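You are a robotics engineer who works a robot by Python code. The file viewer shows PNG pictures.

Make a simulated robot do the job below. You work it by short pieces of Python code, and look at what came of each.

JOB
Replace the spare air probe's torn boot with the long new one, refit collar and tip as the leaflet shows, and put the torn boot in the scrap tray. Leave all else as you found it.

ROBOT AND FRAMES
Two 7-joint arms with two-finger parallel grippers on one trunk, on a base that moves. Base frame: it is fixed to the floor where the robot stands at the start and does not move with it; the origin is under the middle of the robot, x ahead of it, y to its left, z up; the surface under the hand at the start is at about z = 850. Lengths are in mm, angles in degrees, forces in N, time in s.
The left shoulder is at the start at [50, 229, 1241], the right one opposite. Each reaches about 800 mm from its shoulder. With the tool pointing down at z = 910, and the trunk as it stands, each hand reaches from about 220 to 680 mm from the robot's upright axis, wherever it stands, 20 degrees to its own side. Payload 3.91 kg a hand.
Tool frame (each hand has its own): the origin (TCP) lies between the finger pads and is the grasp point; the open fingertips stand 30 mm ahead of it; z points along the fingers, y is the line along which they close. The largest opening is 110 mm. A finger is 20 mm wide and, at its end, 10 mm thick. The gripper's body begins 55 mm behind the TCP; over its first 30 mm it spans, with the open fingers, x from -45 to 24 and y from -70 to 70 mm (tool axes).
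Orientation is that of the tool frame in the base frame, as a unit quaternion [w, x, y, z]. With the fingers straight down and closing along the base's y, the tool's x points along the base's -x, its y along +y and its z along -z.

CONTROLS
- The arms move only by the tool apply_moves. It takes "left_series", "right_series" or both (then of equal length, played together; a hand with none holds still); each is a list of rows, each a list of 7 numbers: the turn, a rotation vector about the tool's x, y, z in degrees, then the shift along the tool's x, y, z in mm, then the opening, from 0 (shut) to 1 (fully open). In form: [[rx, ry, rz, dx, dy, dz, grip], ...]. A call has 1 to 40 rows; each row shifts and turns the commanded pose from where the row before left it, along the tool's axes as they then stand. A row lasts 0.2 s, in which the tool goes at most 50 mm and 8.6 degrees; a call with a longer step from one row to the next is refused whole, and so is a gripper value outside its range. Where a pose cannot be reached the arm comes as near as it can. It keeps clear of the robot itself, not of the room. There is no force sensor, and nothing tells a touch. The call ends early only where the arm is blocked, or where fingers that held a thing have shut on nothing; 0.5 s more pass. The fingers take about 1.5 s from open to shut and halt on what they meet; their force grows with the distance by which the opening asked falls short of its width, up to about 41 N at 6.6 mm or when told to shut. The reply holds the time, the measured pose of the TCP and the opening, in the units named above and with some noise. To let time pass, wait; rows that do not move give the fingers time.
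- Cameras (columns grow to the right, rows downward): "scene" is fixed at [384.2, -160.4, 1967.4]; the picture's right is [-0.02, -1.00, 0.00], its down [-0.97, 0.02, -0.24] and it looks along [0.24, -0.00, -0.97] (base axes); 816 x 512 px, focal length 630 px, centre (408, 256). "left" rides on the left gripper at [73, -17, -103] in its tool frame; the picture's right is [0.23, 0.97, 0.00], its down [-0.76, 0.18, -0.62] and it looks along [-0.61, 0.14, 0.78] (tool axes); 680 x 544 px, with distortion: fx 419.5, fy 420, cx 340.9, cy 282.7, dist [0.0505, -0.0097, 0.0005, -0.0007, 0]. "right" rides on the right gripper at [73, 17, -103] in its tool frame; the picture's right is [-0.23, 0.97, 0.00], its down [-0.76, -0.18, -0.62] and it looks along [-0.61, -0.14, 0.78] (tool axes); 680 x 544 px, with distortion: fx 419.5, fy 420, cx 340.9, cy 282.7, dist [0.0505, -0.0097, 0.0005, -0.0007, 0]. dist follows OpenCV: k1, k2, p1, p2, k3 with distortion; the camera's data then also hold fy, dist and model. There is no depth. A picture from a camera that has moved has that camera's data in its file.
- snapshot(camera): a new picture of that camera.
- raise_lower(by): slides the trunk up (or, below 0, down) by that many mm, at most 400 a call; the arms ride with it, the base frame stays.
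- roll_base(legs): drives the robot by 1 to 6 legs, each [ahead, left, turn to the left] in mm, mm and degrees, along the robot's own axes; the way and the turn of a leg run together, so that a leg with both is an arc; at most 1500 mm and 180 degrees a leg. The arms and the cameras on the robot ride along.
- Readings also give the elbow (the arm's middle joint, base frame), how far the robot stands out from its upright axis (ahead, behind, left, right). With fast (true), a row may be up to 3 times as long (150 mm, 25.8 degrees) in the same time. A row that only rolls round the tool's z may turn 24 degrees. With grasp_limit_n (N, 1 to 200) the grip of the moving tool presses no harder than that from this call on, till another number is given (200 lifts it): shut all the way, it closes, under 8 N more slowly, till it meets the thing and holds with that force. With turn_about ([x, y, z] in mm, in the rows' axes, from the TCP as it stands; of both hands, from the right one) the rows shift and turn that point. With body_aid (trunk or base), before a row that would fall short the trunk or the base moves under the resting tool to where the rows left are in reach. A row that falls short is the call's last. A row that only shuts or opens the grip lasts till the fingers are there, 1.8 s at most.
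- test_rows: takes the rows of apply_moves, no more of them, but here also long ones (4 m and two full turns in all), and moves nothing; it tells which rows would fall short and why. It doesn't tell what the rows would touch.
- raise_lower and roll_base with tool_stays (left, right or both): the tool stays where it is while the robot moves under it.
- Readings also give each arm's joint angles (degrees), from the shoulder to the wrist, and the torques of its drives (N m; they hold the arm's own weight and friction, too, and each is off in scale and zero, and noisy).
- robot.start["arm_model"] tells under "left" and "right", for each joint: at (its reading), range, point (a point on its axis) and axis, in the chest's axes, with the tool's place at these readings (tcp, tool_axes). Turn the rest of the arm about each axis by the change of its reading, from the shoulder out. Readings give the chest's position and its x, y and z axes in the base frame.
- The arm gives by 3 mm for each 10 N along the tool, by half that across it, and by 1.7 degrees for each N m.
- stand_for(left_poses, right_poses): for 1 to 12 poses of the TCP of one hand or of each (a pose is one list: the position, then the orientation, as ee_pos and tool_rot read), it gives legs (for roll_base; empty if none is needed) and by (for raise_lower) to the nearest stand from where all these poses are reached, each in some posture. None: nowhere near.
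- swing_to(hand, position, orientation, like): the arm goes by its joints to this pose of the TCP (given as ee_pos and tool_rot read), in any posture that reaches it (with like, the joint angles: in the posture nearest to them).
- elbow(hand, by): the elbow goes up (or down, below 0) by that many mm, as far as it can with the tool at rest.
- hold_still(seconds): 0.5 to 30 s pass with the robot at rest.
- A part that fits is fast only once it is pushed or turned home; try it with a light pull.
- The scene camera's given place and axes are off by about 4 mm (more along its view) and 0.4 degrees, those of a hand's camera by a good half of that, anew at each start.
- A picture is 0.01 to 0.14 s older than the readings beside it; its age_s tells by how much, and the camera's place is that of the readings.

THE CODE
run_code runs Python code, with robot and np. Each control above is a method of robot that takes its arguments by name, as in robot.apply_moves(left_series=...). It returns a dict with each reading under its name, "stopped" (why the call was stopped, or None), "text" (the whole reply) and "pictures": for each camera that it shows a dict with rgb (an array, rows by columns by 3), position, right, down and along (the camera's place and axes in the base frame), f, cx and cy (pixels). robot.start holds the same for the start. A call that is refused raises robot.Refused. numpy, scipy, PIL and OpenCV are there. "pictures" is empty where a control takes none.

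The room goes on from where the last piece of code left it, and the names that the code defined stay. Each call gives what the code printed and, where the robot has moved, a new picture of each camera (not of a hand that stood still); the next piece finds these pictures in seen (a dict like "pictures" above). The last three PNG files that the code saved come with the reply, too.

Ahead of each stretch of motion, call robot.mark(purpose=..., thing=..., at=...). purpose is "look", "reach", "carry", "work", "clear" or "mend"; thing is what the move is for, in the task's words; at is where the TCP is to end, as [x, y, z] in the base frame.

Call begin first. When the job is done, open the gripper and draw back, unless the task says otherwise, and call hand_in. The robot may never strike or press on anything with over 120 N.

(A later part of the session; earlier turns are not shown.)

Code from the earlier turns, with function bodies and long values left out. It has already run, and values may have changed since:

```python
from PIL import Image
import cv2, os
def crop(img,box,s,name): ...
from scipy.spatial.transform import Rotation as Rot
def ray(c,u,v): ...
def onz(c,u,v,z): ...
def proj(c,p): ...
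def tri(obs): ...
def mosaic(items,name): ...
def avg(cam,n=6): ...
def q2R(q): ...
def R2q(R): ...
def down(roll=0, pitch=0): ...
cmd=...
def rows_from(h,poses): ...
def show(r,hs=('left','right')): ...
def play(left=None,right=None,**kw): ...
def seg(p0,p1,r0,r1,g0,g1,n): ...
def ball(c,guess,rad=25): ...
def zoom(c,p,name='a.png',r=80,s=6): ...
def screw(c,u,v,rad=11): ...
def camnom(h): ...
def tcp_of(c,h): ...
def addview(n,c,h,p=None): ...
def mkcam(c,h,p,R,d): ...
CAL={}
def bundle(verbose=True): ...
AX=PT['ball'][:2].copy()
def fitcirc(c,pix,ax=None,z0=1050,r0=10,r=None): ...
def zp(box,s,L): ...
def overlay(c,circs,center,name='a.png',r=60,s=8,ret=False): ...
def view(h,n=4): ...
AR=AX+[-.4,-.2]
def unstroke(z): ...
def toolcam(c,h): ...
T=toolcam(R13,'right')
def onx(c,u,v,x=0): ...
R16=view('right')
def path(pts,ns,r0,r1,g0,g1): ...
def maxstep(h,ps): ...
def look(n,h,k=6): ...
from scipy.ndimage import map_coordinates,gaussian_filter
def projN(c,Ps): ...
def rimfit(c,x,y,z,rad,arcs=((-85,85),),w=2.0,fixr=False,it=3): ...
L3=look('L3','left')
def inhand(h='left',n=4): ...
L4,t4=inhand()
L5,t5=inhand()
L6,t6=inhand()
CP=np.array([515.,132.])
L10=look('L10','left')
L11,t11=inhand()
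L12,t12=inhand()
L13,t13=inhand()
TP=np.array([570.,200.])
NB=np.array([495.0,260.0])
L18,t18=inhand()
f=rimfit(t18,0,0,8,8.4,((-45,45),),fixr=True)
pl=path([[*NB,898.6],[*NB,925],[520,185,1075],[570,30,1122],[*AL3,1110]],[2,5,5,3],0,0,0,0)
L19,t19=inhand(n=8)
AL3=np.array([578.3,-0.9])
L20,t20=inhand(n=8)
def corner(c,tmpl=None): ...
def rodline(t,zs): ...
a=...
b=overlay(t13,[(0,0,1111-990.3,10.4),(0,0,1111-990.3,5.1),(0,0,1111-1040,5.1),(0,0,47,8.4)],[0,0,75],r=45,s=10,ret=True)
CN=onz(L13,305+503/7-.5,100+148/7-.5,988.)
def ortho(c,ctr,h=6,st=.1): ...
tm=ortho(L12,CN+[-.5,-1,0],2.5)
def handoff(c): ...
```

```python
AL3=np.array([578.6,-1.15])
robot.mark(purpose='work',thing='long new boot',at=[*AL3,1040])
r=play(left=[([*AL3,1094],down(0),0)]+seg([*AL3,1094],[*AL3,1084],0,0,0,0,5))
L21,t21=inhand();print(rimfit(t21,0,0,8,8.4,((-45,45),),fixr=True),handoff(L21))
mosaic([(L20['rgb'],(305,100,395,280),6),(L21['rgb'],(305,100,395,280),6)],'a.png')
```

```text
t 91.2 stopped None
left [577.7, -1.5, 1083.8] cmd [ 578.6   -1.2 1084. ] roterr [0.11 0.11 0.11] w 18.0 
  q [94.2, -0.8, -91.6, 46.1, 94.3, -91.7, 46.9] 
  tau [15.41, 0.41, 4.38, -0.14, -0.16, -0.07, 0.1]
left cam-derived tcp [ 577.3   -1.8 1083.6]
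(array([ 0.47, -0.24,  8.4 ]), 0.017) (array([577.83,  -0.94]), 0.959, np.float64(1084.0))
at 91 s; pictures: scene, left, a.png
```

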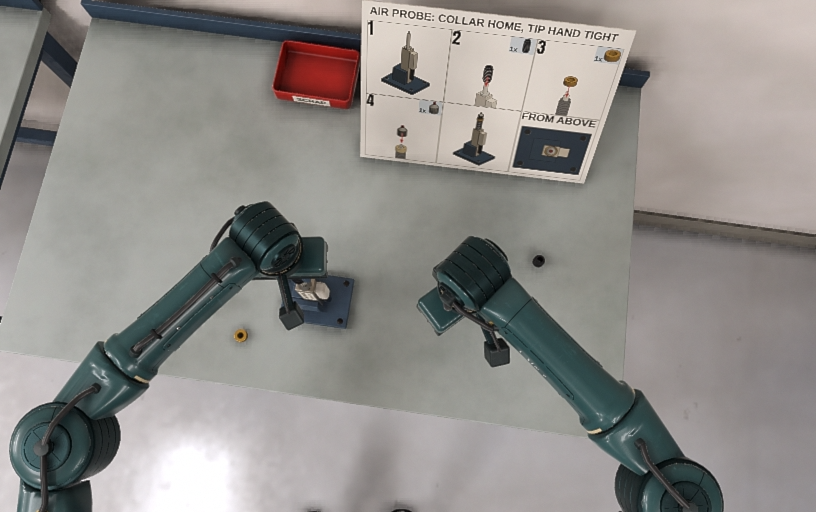

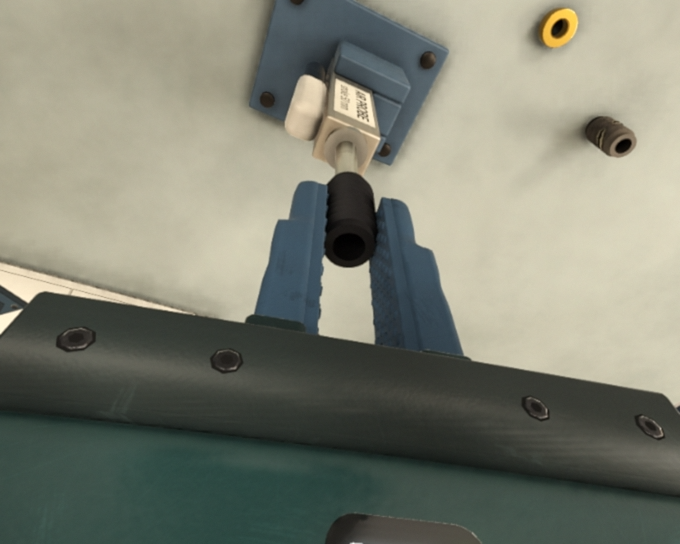

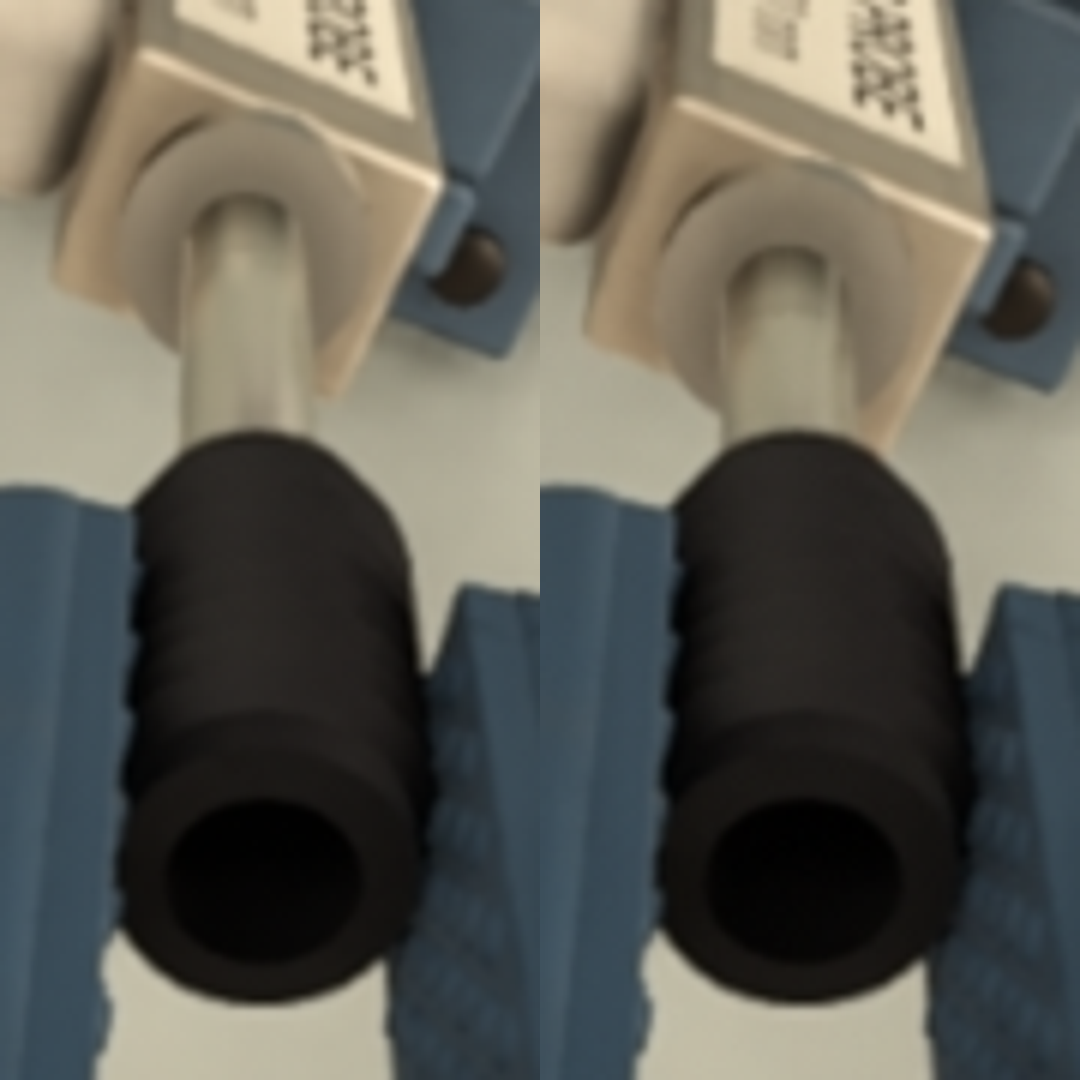

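```python
AL3=np.array([578.4,-1.35])
r=play(left=seg(cmd['left']['p'],[*AL3,1048],0,0,0,0,8)+seg([*AL3,1048],[*AL3,1039],0,0,0,0,5))
L22,t22=inhand();print(rimfit(t22,0,0,8,8.4,((-60,-45),(45,50)),fixr=True),handoff(L22))
mosaic([(L11['rgb'],(295,140,405,310),6),(L22['rgb'],(295,140,405,310),6)],'a.png')
```

```text
t 94.1 stopped None
left [578.2, -1.2, 1042.8] cmd [ 578.4   -1.4 1039. ] roterr [0.   0.23 0.  ] w 18.0 
  q [89.9, -1.0, -92.4, 45.7, 91.8, -88.4, 46.7] 
  tau [11.96, -0.49, 2.83, -0.92, -0.56, 0.5, 0.05]
left cam-derived tcp [ 5.779e+02 -1.000e-01  1.042e+03]
(array([ 0.44, -0.27,  8.4 ]), 0.044) (array([579.17,  -0.59]), 0.982, np.float64(1039.0))
at 94 s; pictures: scene, left, a.png
```

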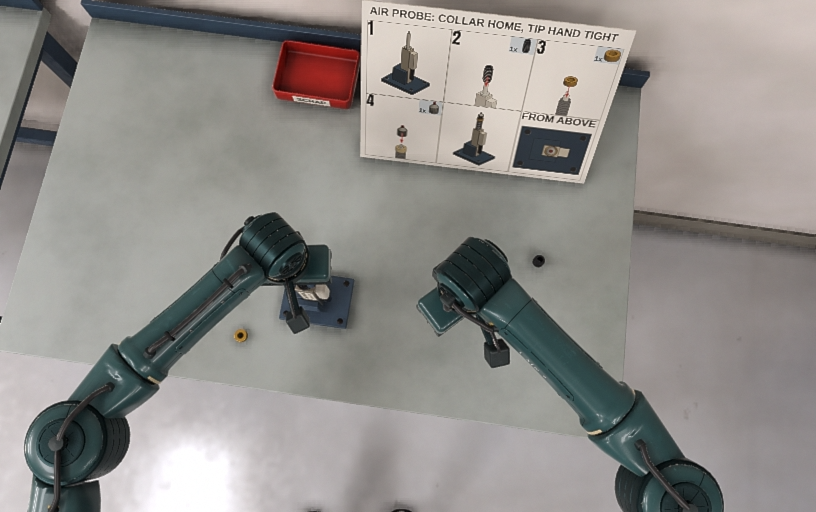

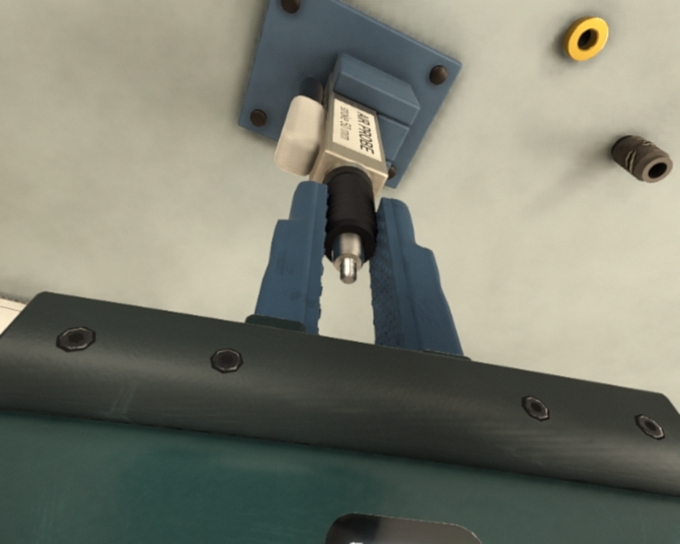

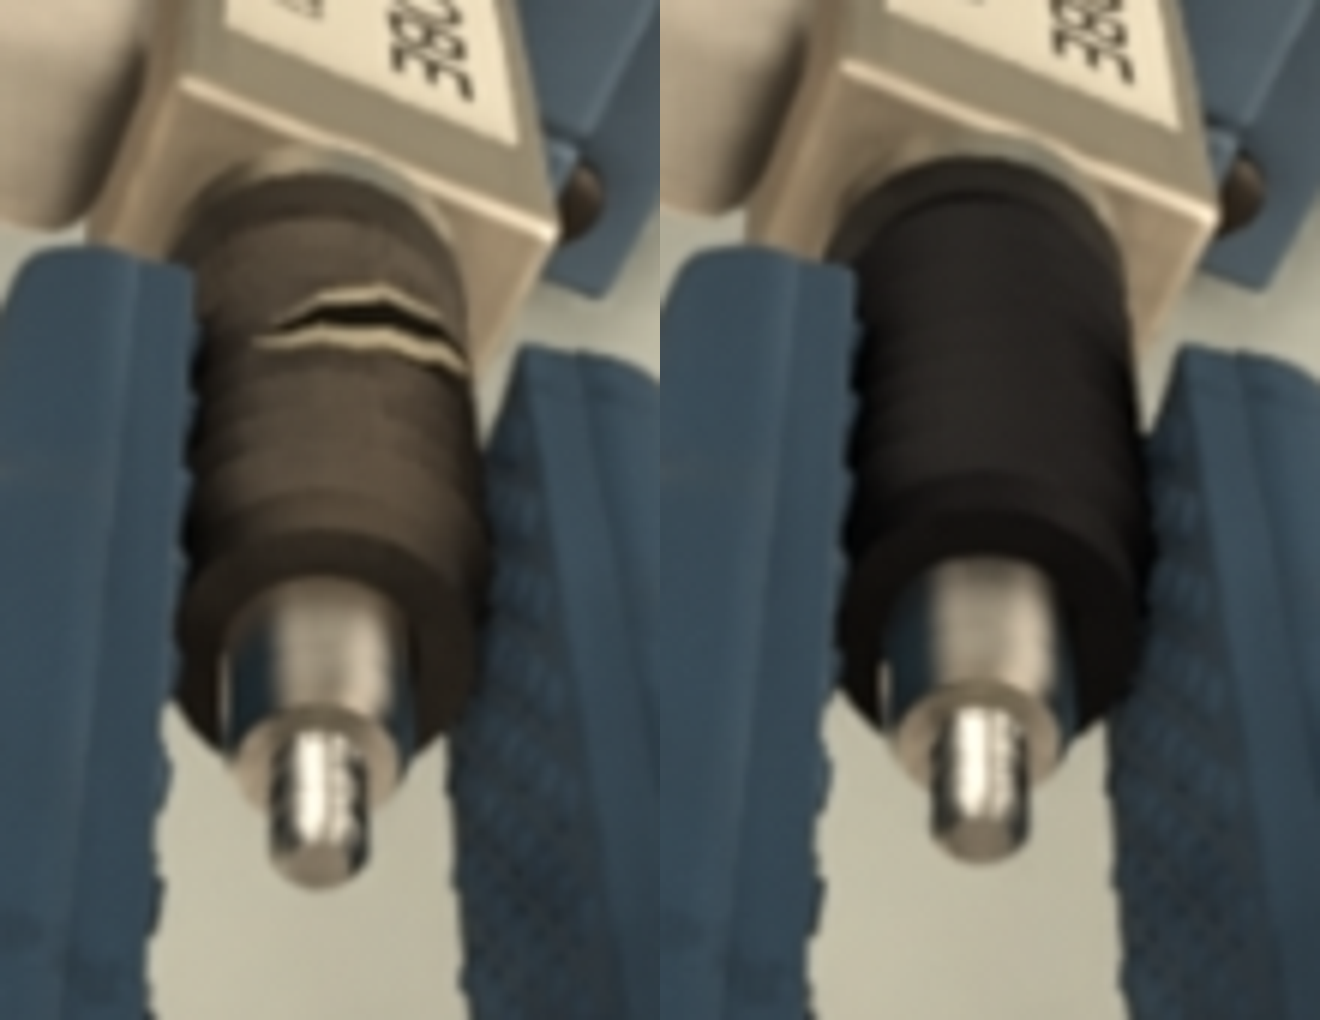

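```python
robot.mark(purpose='clear',thing='long new boot',at=[*AL3,1095])
r=play(left=[([*AL3,1041.5],down(0),0),([*AL3,1041.5],down(0),.33)])
robot.mark(purpose='reach',thing='collar',at=[*CP,881.5])
pl=path([[*AL3,1041.5],[*AL3,1092],[560,50,1100],[520,125,1020],[*CP,900]],[3,3,4,4],0,0,.33,.33);print(maxstep('left',pl))
r=play(left=pl)
L23=look('L23','left');print(rimfit(L23,*CP,859.7,10.8,((-80,80),)))
overlay(L23,[(*CP,859.7,10.8)],[*CP,858])
```

```text
t 94.9 stopped None
left [578.9, -1.8, 1040.1] cmd [ 578.4   -1.4 1041.5] roterr [0.   0.23 0.  ] w 36.3 
  q [89.8, -0.9, -92.4, 46.1, 91.6, -88.3, 46.9] 
  tau [15.91, -0.32, 4.27, -0.09, -0.08, 0.1, 0.11]
(np.float64(39.8), np.float64(0.0))
t 98.0 stopped None
left [514.5, 131.2, 899.4] cmd [515. 132. 900.] roterr [0.   0.23 0.  ] w 36.3 
  q [77.9, 26.8, -99.5, 78.2, 82.3, -73.4, 53.4] 
  tau [14.12, 0.07, 5.86, 1.02, -0.11, 0.13, 0.12]
L23 cam-derived [514.8 133.1 899.8]
(array([516.6 , 130.79,  10.9 ]), 0.047)
box 287 139 8
at 98 s; pictures: scene, left, a.png
```

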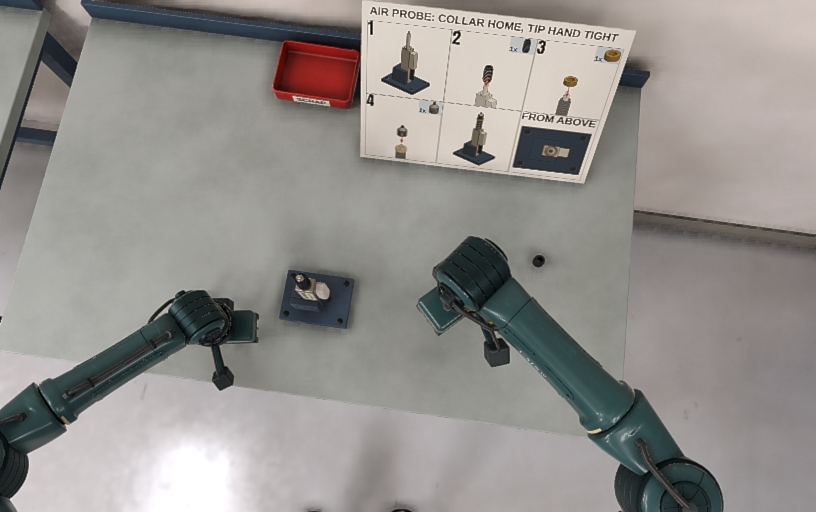

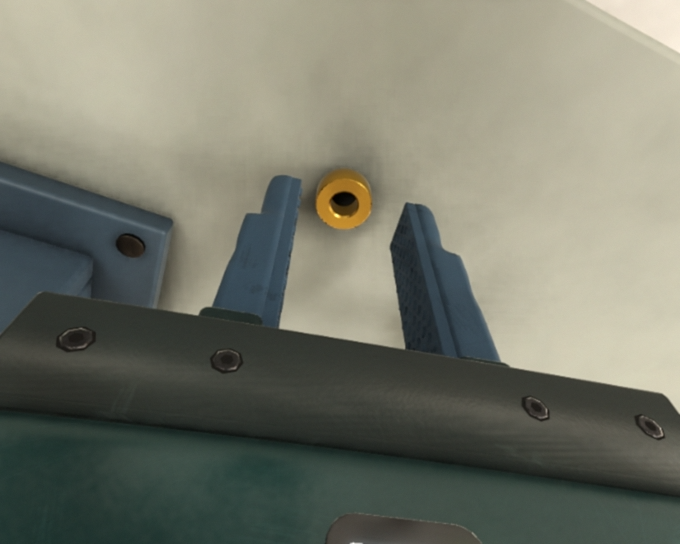

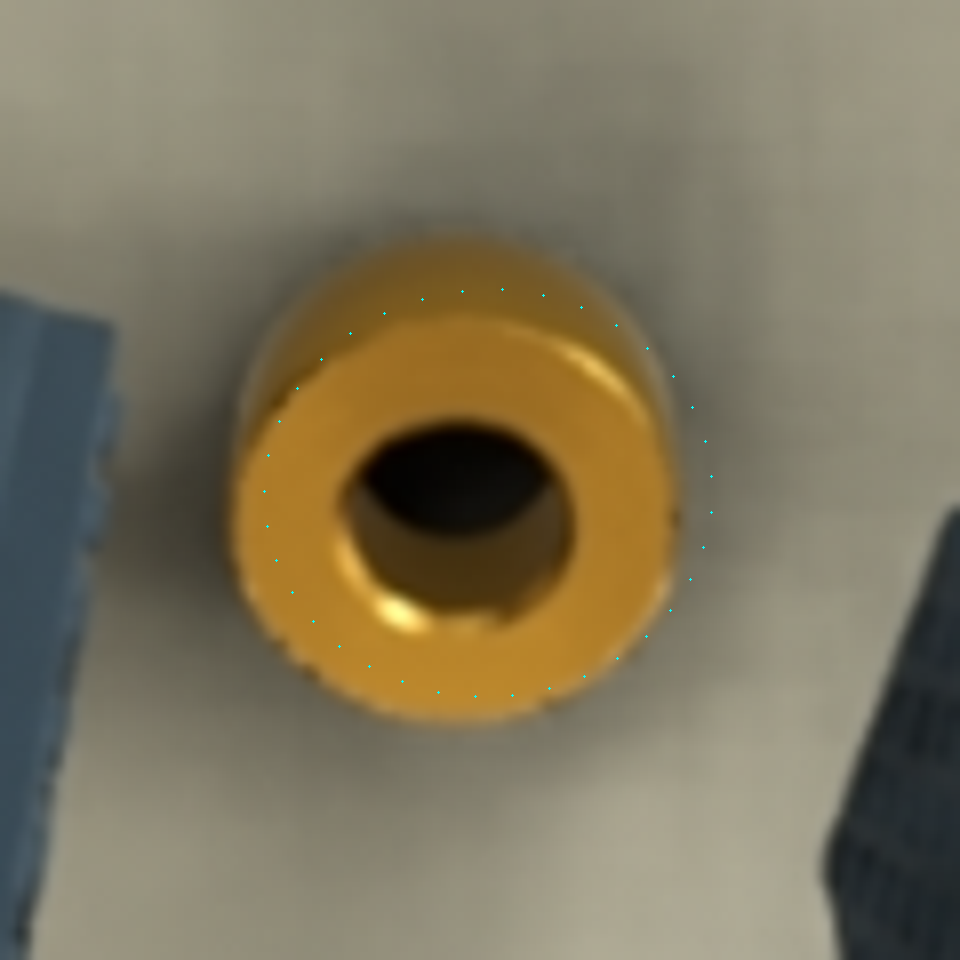

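```python
CP2=CP+[0,-.2]
pl=path([cmd['left']['p'],[*CP2,882]],[3],0,0,.33,.3);pl+=[(pl[-1][0],pl[-1][1],0)]
r=play(left=pl)
L24,t24=inhand();f=rimfit(t24,0,0,21.8,10.8,((-50,50),),fixr=True);print(f)
if 19<r['left_gripper_width']<22 and abs(f[0][0])<2.5:
    AL4=np.array([577.2+(f[0][0]+.64)*.8,-1.6])
    robot.mark(purpose='carry',thing='collar',at=[*AL4,1065.5])
    pl=path([[*CP2,882],[*CP2,912],[522,118,1050],[562,32,1103],[*AL4,1093],[*AL4,1087]],[2,4,3,2,1],0,0,0,0);print(maxstep('left',pl))
    r=play(left=pl)
    L25,t25=inhand(n=8);print(rimfit(t25,0,0,21.8,10.8,((-50,50),),fixr=True),handoff(L25))
    mosaic([(L6['rgb'],(305,110,395,270),7),(L25['rgb'],(305,110,395,270),7)],'a.png')
```

```text
t 99.5 stopped None
left [515.7, 131.9, 882.6] cmd [515.  131.8 882. ] roterr [-0.11  0.23  0.  ] w 20.4 
  q [76.0, 25.7, -99.8, 76.0, 81.3, -71.9, 52.7] 
  tau [14.14, -0.35, 5.8, 0.8, -0.04, 0.02, 0.03]
left cam-derived tcp [515.9 131.2 881.7]
(array([-0.31, -0.31, 10.8 ]), 0.065)
(np.float64(44.0), np.float64(0.0))
t 102.3 stopped None
left [576.9, -2.0, 1087.0] cmd [ 577.5   -1.6 1087. ] roterr [0.   0.23 0.  ] w 20.5 
  q [93.7, -0.9, -90.0, 46.2, 92.8, -92.6, 47.1] 
  tau [15.61, -0.5, 4.56, -0.46, -0.03, 0.08, 0.07]
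left cam-derived tcp [ 577.5   -1.6 1086.7]
(array([-0.23, -0.33, 10.8 ]), 0.031) (array([576.71,  -1.88]), 0.959, np.float64(1087.0))
at 102 s; pictures: scene, left, a.png
```

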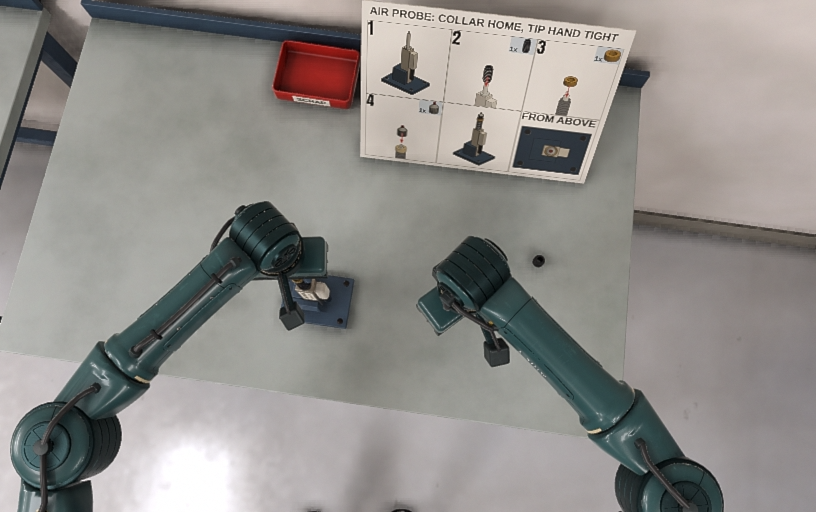

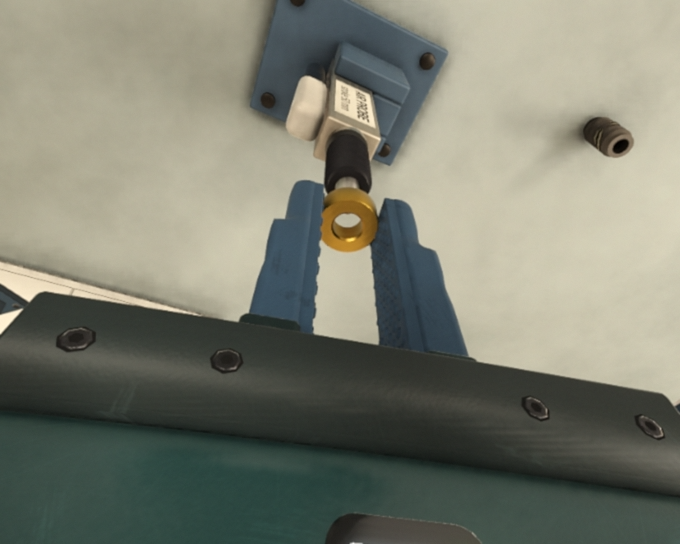

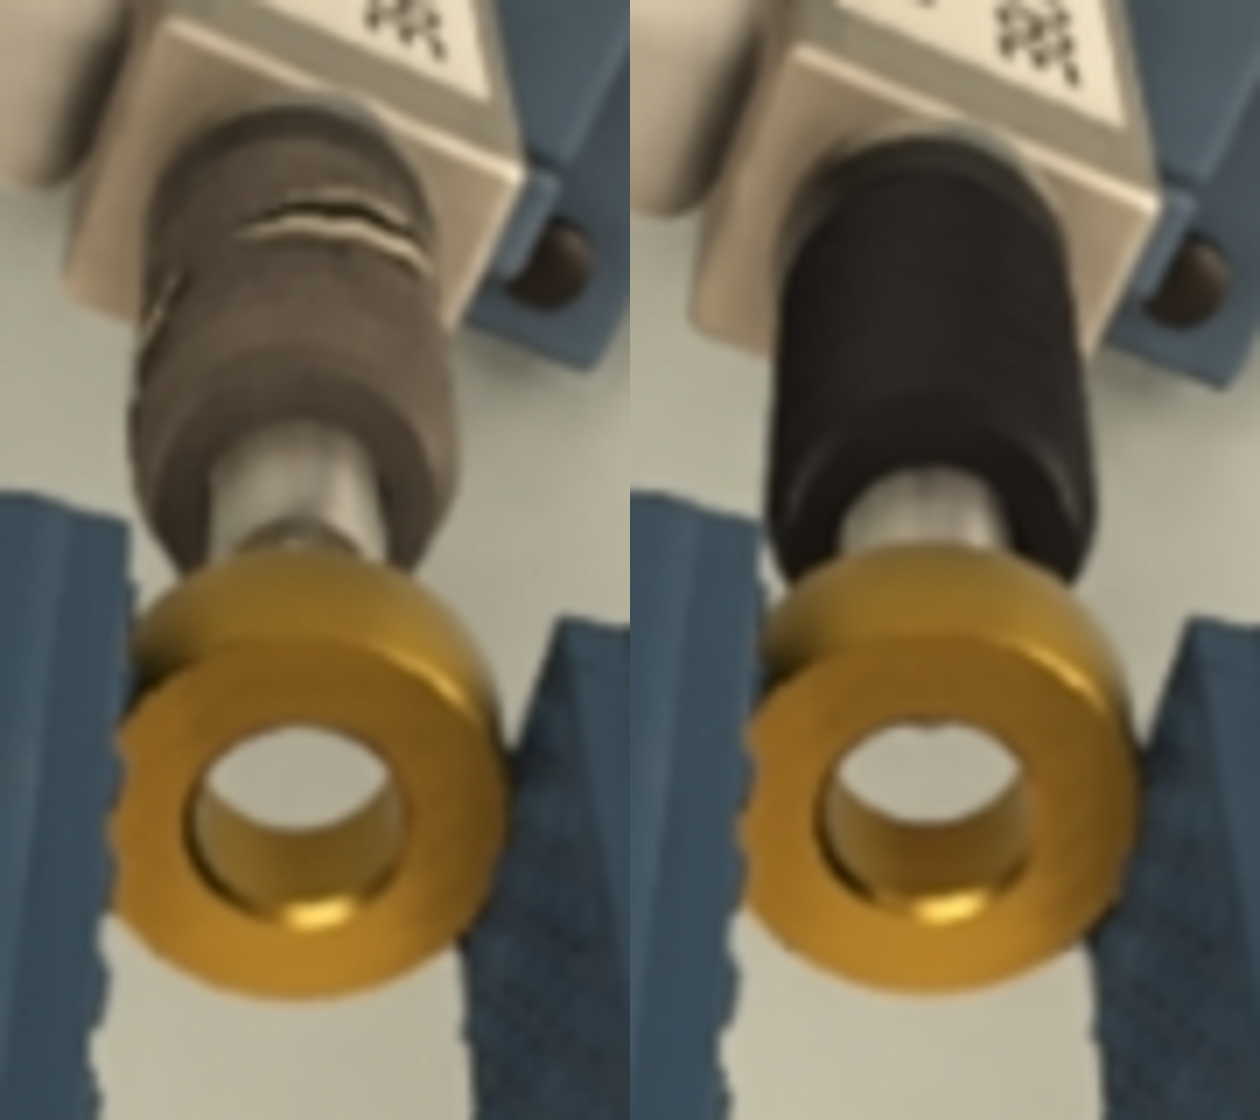

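```python
robot.mark(purpose='work',thing='collar',at=[*AL4,1065.5])
r=play(left=seg([*AL4,1087],[*AL4,1078],0,0,0,0,3)+seg([*AL4,1078],[*AL4,1065],0,0,0,0,7))
L26,t26=inhand(n=6);print(rimfit(t26,0,0,21.8,10.8,((-50,50),),fixr=True),handoff(L26))
mosaic([(L4['rgb'],(305,130,395,270),8),(L26['rgb'],(305,130,395,270),8)],'a.png')
```

```text
t 104.6 stopped None
left [576.9, -1.6, 1066.4] cmd [ 577.5   -1.6 1065. ] roterr [-0.11  0.23  0.  ] w 20.5 
  q [92.8, -0.7, -93.0, 46.7, 94.2, -89.9, 47.3] 
  tau [14.11, 0.12, 3.69, -0.22, -0.2, 0.16, 0.1]
left cam-derived tcp [ 576.9   -2.1 1064.8]
(array([-0.24, -0.34, 10.8 ]), 0.024) (array([576.9 ,  -1.63]), 0.976, np.float64(1065.0))
at 105 s; pictures: scene, left, a.png
```

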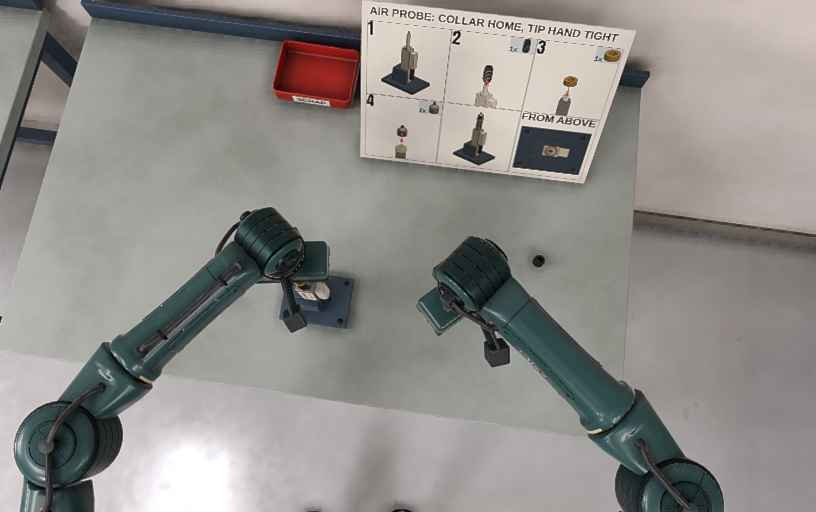

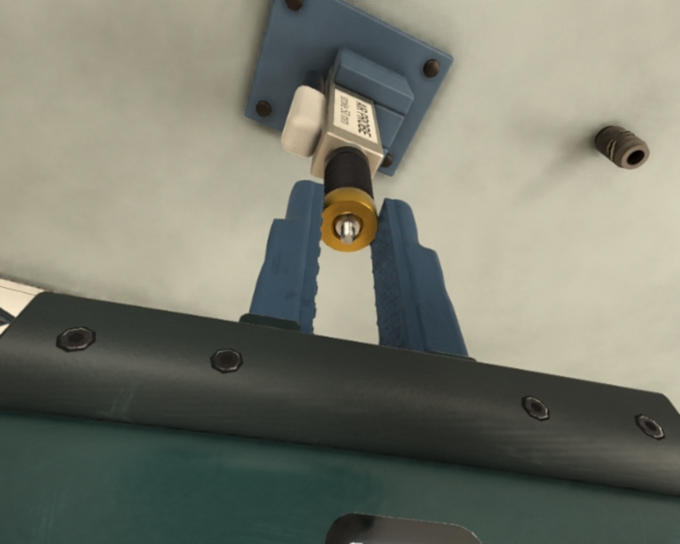

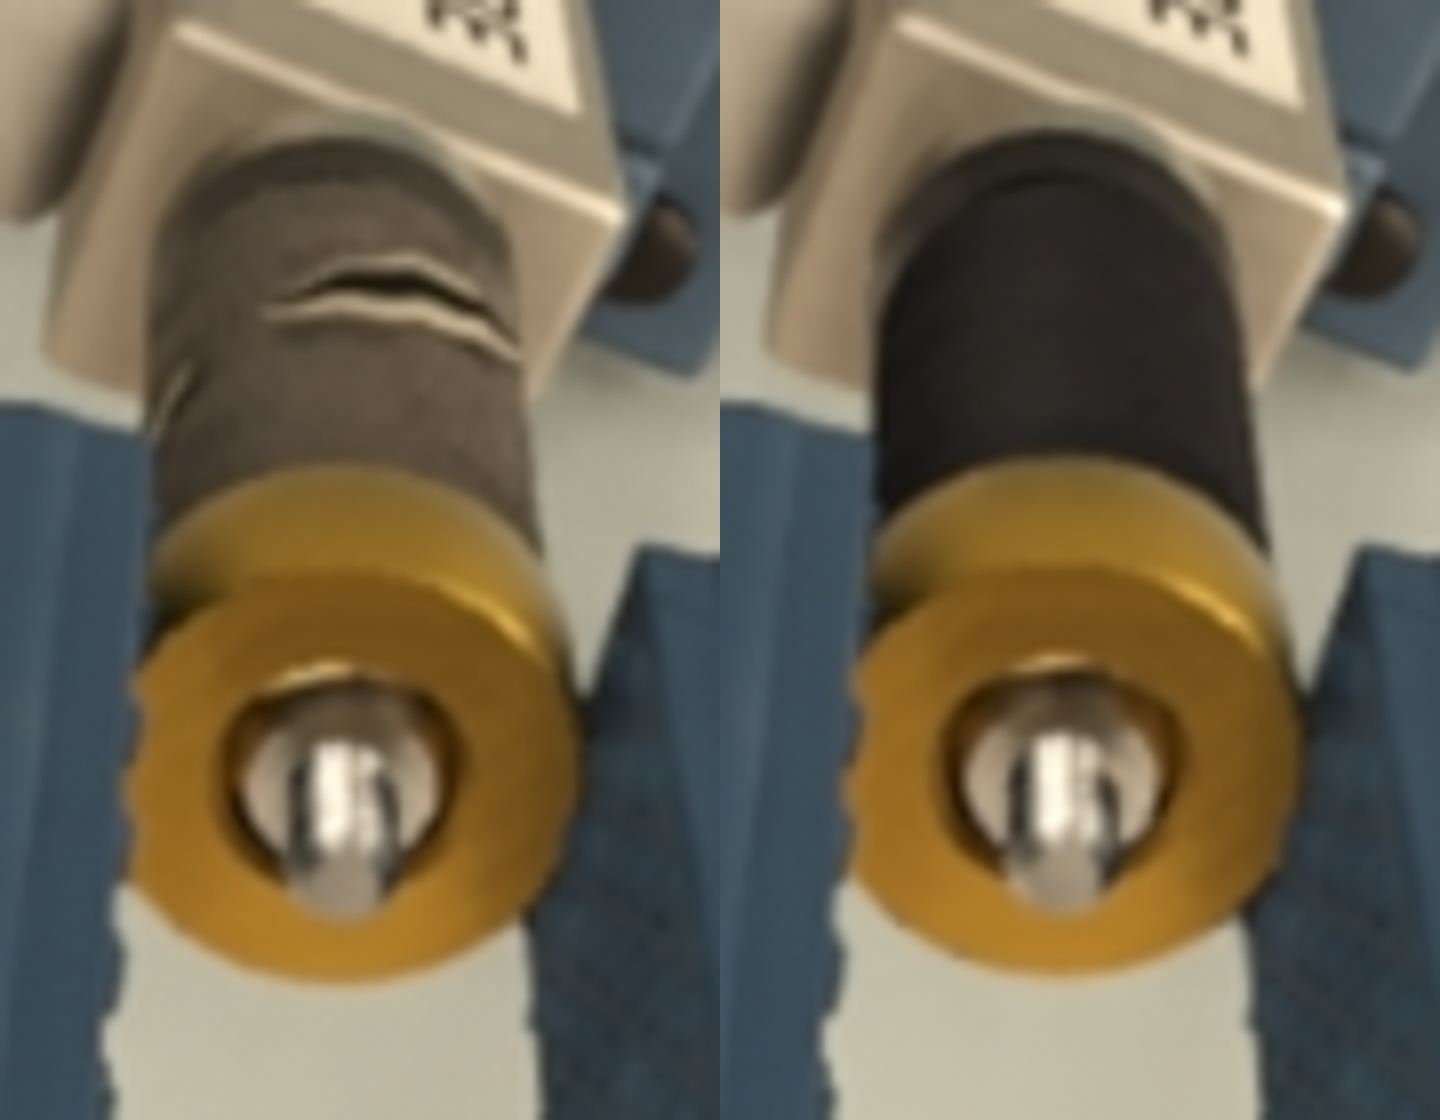

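```python
r=play(left=seg([*AL4,1065],[*AL4,1058],0,0,0,0,3))
L27,t27=inhand(n=6);print(rimfit(t27,0,0,21.8,10.8,((-50,50),),fixr=True))
r=play(left=seg([*AL4,1058],[*AL4,1065],0,0,0,0,2)+seg([*AL4,1065],[*AL4,1067.7],0,0,0,0,3))
L28,t28=inhand(n=6);print(rimfit(t28,0,0,21.8,10.8,((-50,50),),fixr=True))
mosaic([(c['rgb'],(315,140,390,260),8) for c in (L26,L27,L28)],'a.png')
```

```text
t 105.5 stopped None
left [576.9, -1.6, 1066.4] cmd [ 577.5   -1.6 1058. ] roterr [0.   0.11 0.  ] w 20.5 
  q [92.6, -1.0, -92.9, 46.1, 94.0, -89.9, 47.0] 
  tau [7.57, -0.79, 0.86, -0.71, -0.41, 0.68, 0.06]
left cam-derived tcp [ 576.7   -2.  1064.8]
(array([-0.24, -0.33, 10.8 ]), 0.02)
t 106.7 stopped None
left [577.0, -1.6, 1066.4] cmd [ 577.5   -1.6 1067.7] roterr [0.   0.23 0.11] w 20.5 
  q [92.7, -0.7, -92.6, 46.6, 93.9, -90.1, 47.2] 
  tau [17.43, 1.37, 4.72, -1.23, -0.6, 0.05, 0.05]
left cam-derived tcp [ 576.8   -2.  1064.9]
(array([-0.23, -0.3 , 10.8 ]), 0.023)
at 107 s; pictures: scene, a.png
```

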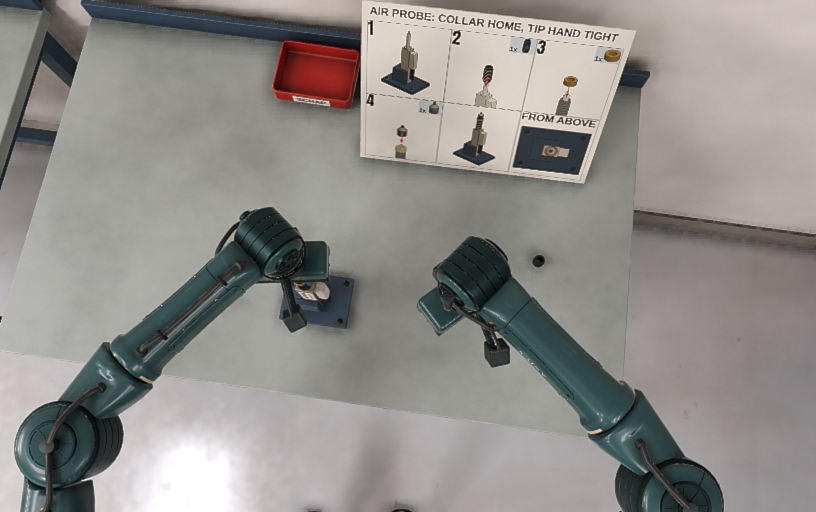

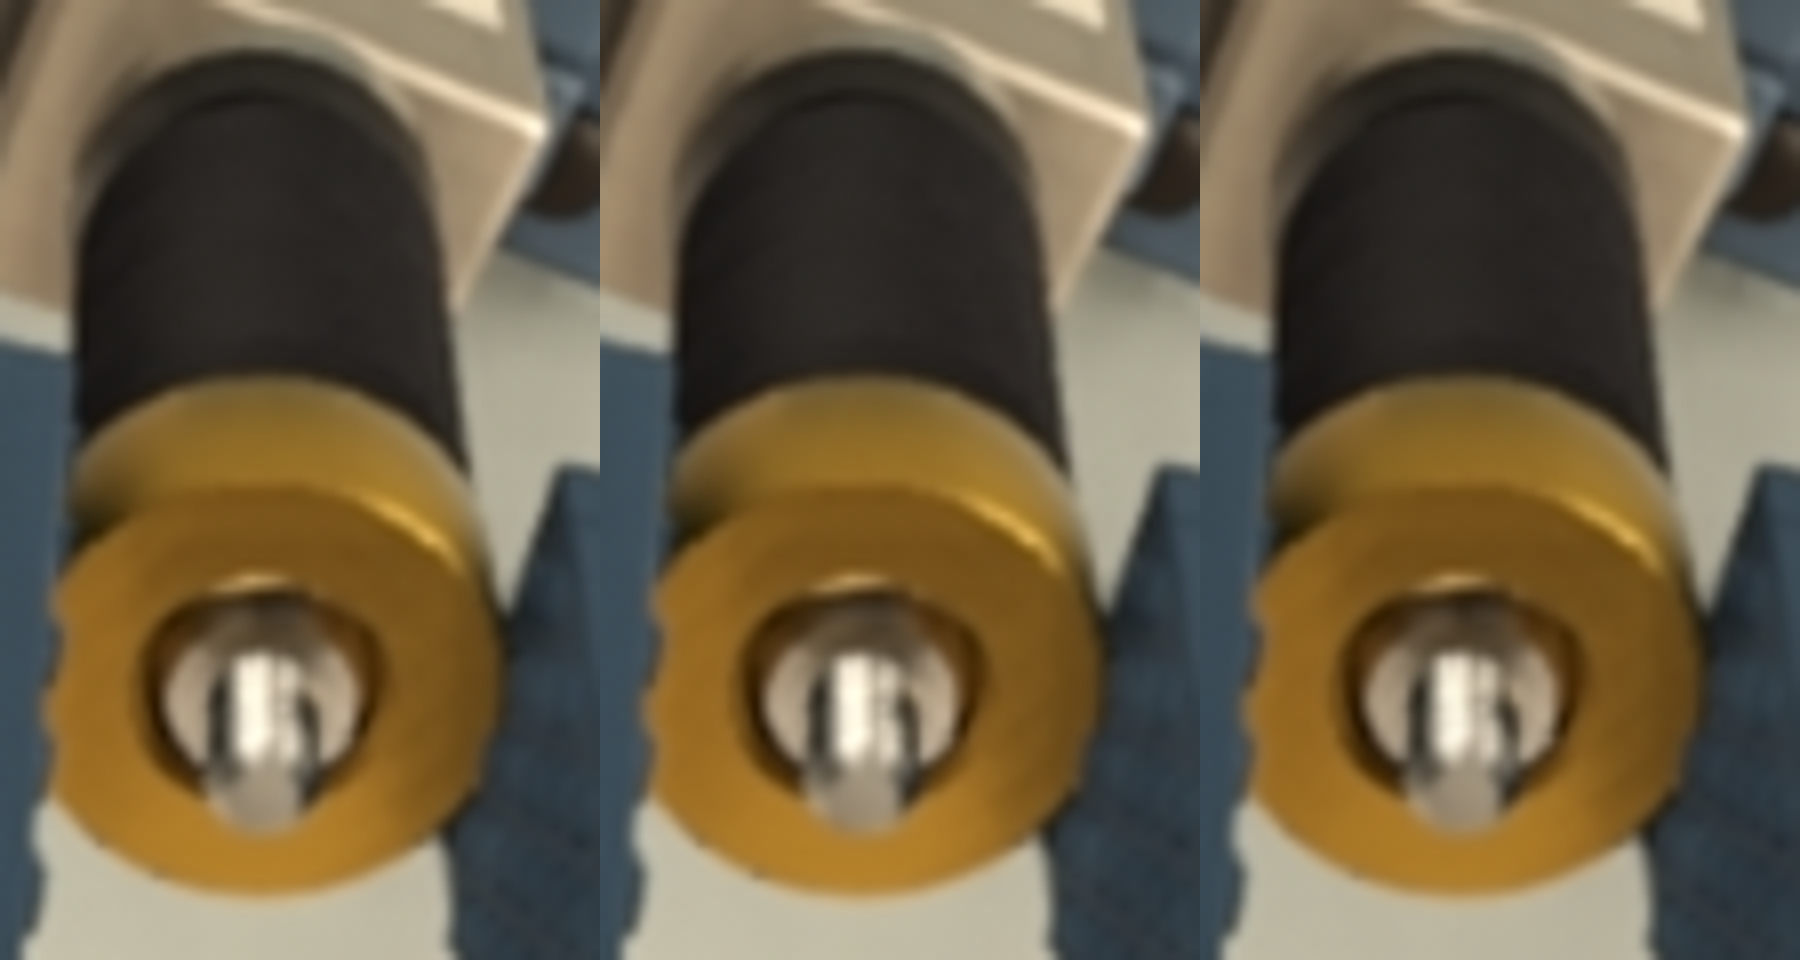

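```python
r=play(left=seg([*AL4,1067.7],[*AL4,1068.9],0,0,0,0,2))
L29,t29=inhand(n=6);print(rimfit(t29,0,0,21.8,10.8,((-50,50),),fixr=True))
mosaic([(c['rgb'],(315,140,390,260),8) for c in (L27,L29)],'a.png')
```

```text
t 107.3 stopped None
left [576.9, -1.6, 1066.4] cmd [ 577.5   -1.6 1068.9] roterr [-0.11  0.23  0.  ] w 20.5 
  q [92.7, -0.5, -92.6, 47.0, 93.9, -90.1, 47.4] 
  tau [18.08, 0.8, 4.65, -0.82, -0.53, -0.24, 0.13]
left cam-derived tcp [ 576.9   -2.1 1064.8]
(array([-0.23, -0.32, 10.8 ]), 0.034)
at 107 s; pictures: scene, a.png
```

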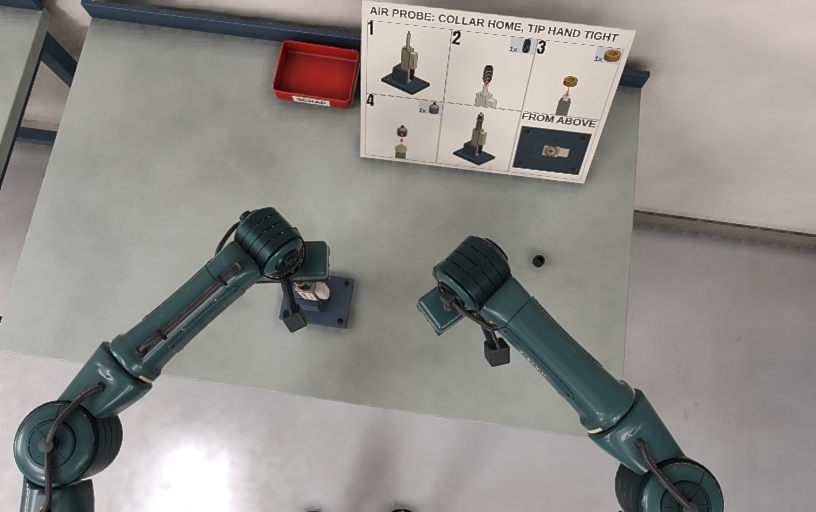

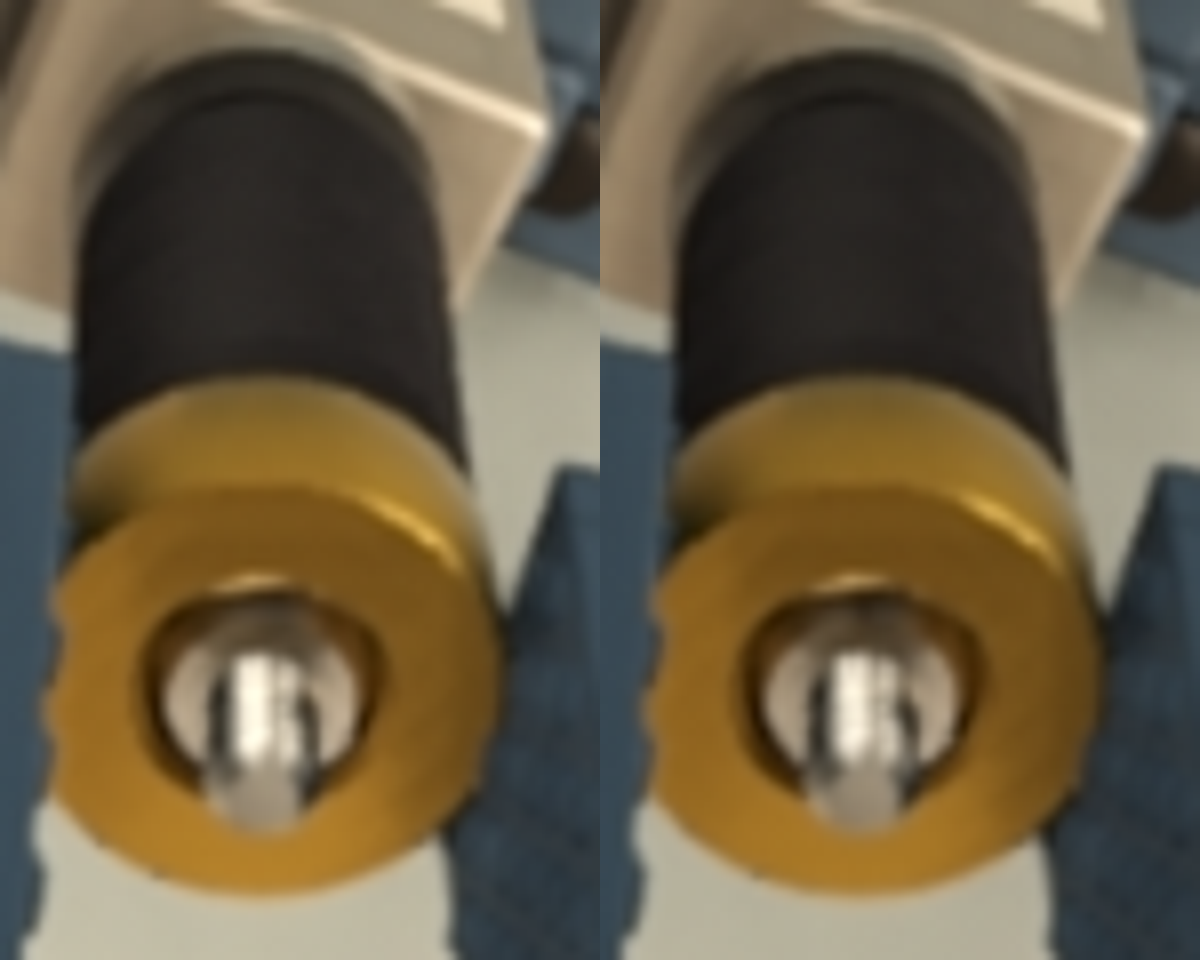

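```python
robot.mark(purpose='clear',thing='collar',at=[*TP,935])
r=play(left=[([*AL4,1066.3],down(0),0),([*AL4,1066.3],down(0),.33)])
L30,t30=inhand(n=6)
pl=path([[*AL4,1066.3],[*AL4,1095],[576,55,1100],[571,185,1020],[*TP,935]],[2,3,4,4],0,0,.33,.33);print(maxstep('left',pl))
r=play(left=pl)
robot.mark(purpose='carry',thing='tip',at=[*AR,1079])
pr=path([cmd['right']['p'],[574,-20,1114],[*AR,1102],[*AR,1094]],[7,2,2],-35,-35,0,0);print(maxstep('right',pr))
r=play(right=pr)
R17=view('right',6);b=ball(R17,[*AX,1083]);print(b,onx(T,*b))
mosaic([(R16['rgb'],(290,110,380,265),7),(R17['rgb'],(290,110,380,265),7)],'a.png')
mosaic([(c['rgb'],(315,140,390,260),8) for c in (L3,L30)],'b.png')
```

```text
t 108.1 stopped None
left [577.1, -0.2, 1066.6] cmd [ 577.5   -1.6 1066.3] roterr [-0.11  0.23  0.  ] w 36.8 
  q [92.6, -0.6, -92.6, 46.7, 93.8, -90.0, 47.3] 
  tau [15.6, -0.04, 4.25, -0.8, -0.08, 0.07, 0.06]
left cam-derived tcp [ 5.768e+02 -5.000e-01  1.066e+03]
(np.float64(46.2), np.float64(0.0))
t 111.2 stopped None
left [570.0, 199.9, 934.5] cmd [570. 200. 935.] roterr [0.   0.23 0.  ] w 36.8 
  q [81.3, 29.0, -96.7, 65.7, 87.6, -77.2, 37.3] 
  tau [14.82, -0.61, 5.49, 0.01, -0.15, 0.1, 0.14]
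(np.float64(42.9), np.float64(0.0))
t 113.7 stopped None
right [576.1, -0.8, 1094.5] cmd [ 577.7   -1.4 1094. ] roterr [ 0.14 -0.07  0.09] w 18.1 
  q [94.7, -0.3, -90.2, 46.8, -86.5, 93.0, -167.7] 
  tau [18.36, 0.7, 3.54, -0.38, -0.05, 0.18, 0.15]
right cam-derived tcp [ 578.    -1.7 1094. ]
(332.9597423510467, 243.52657004830917) [ 0.         -0.04255679 11.05994729]
at 114 s; pictures: scene, right, left, a.png, b.png
```

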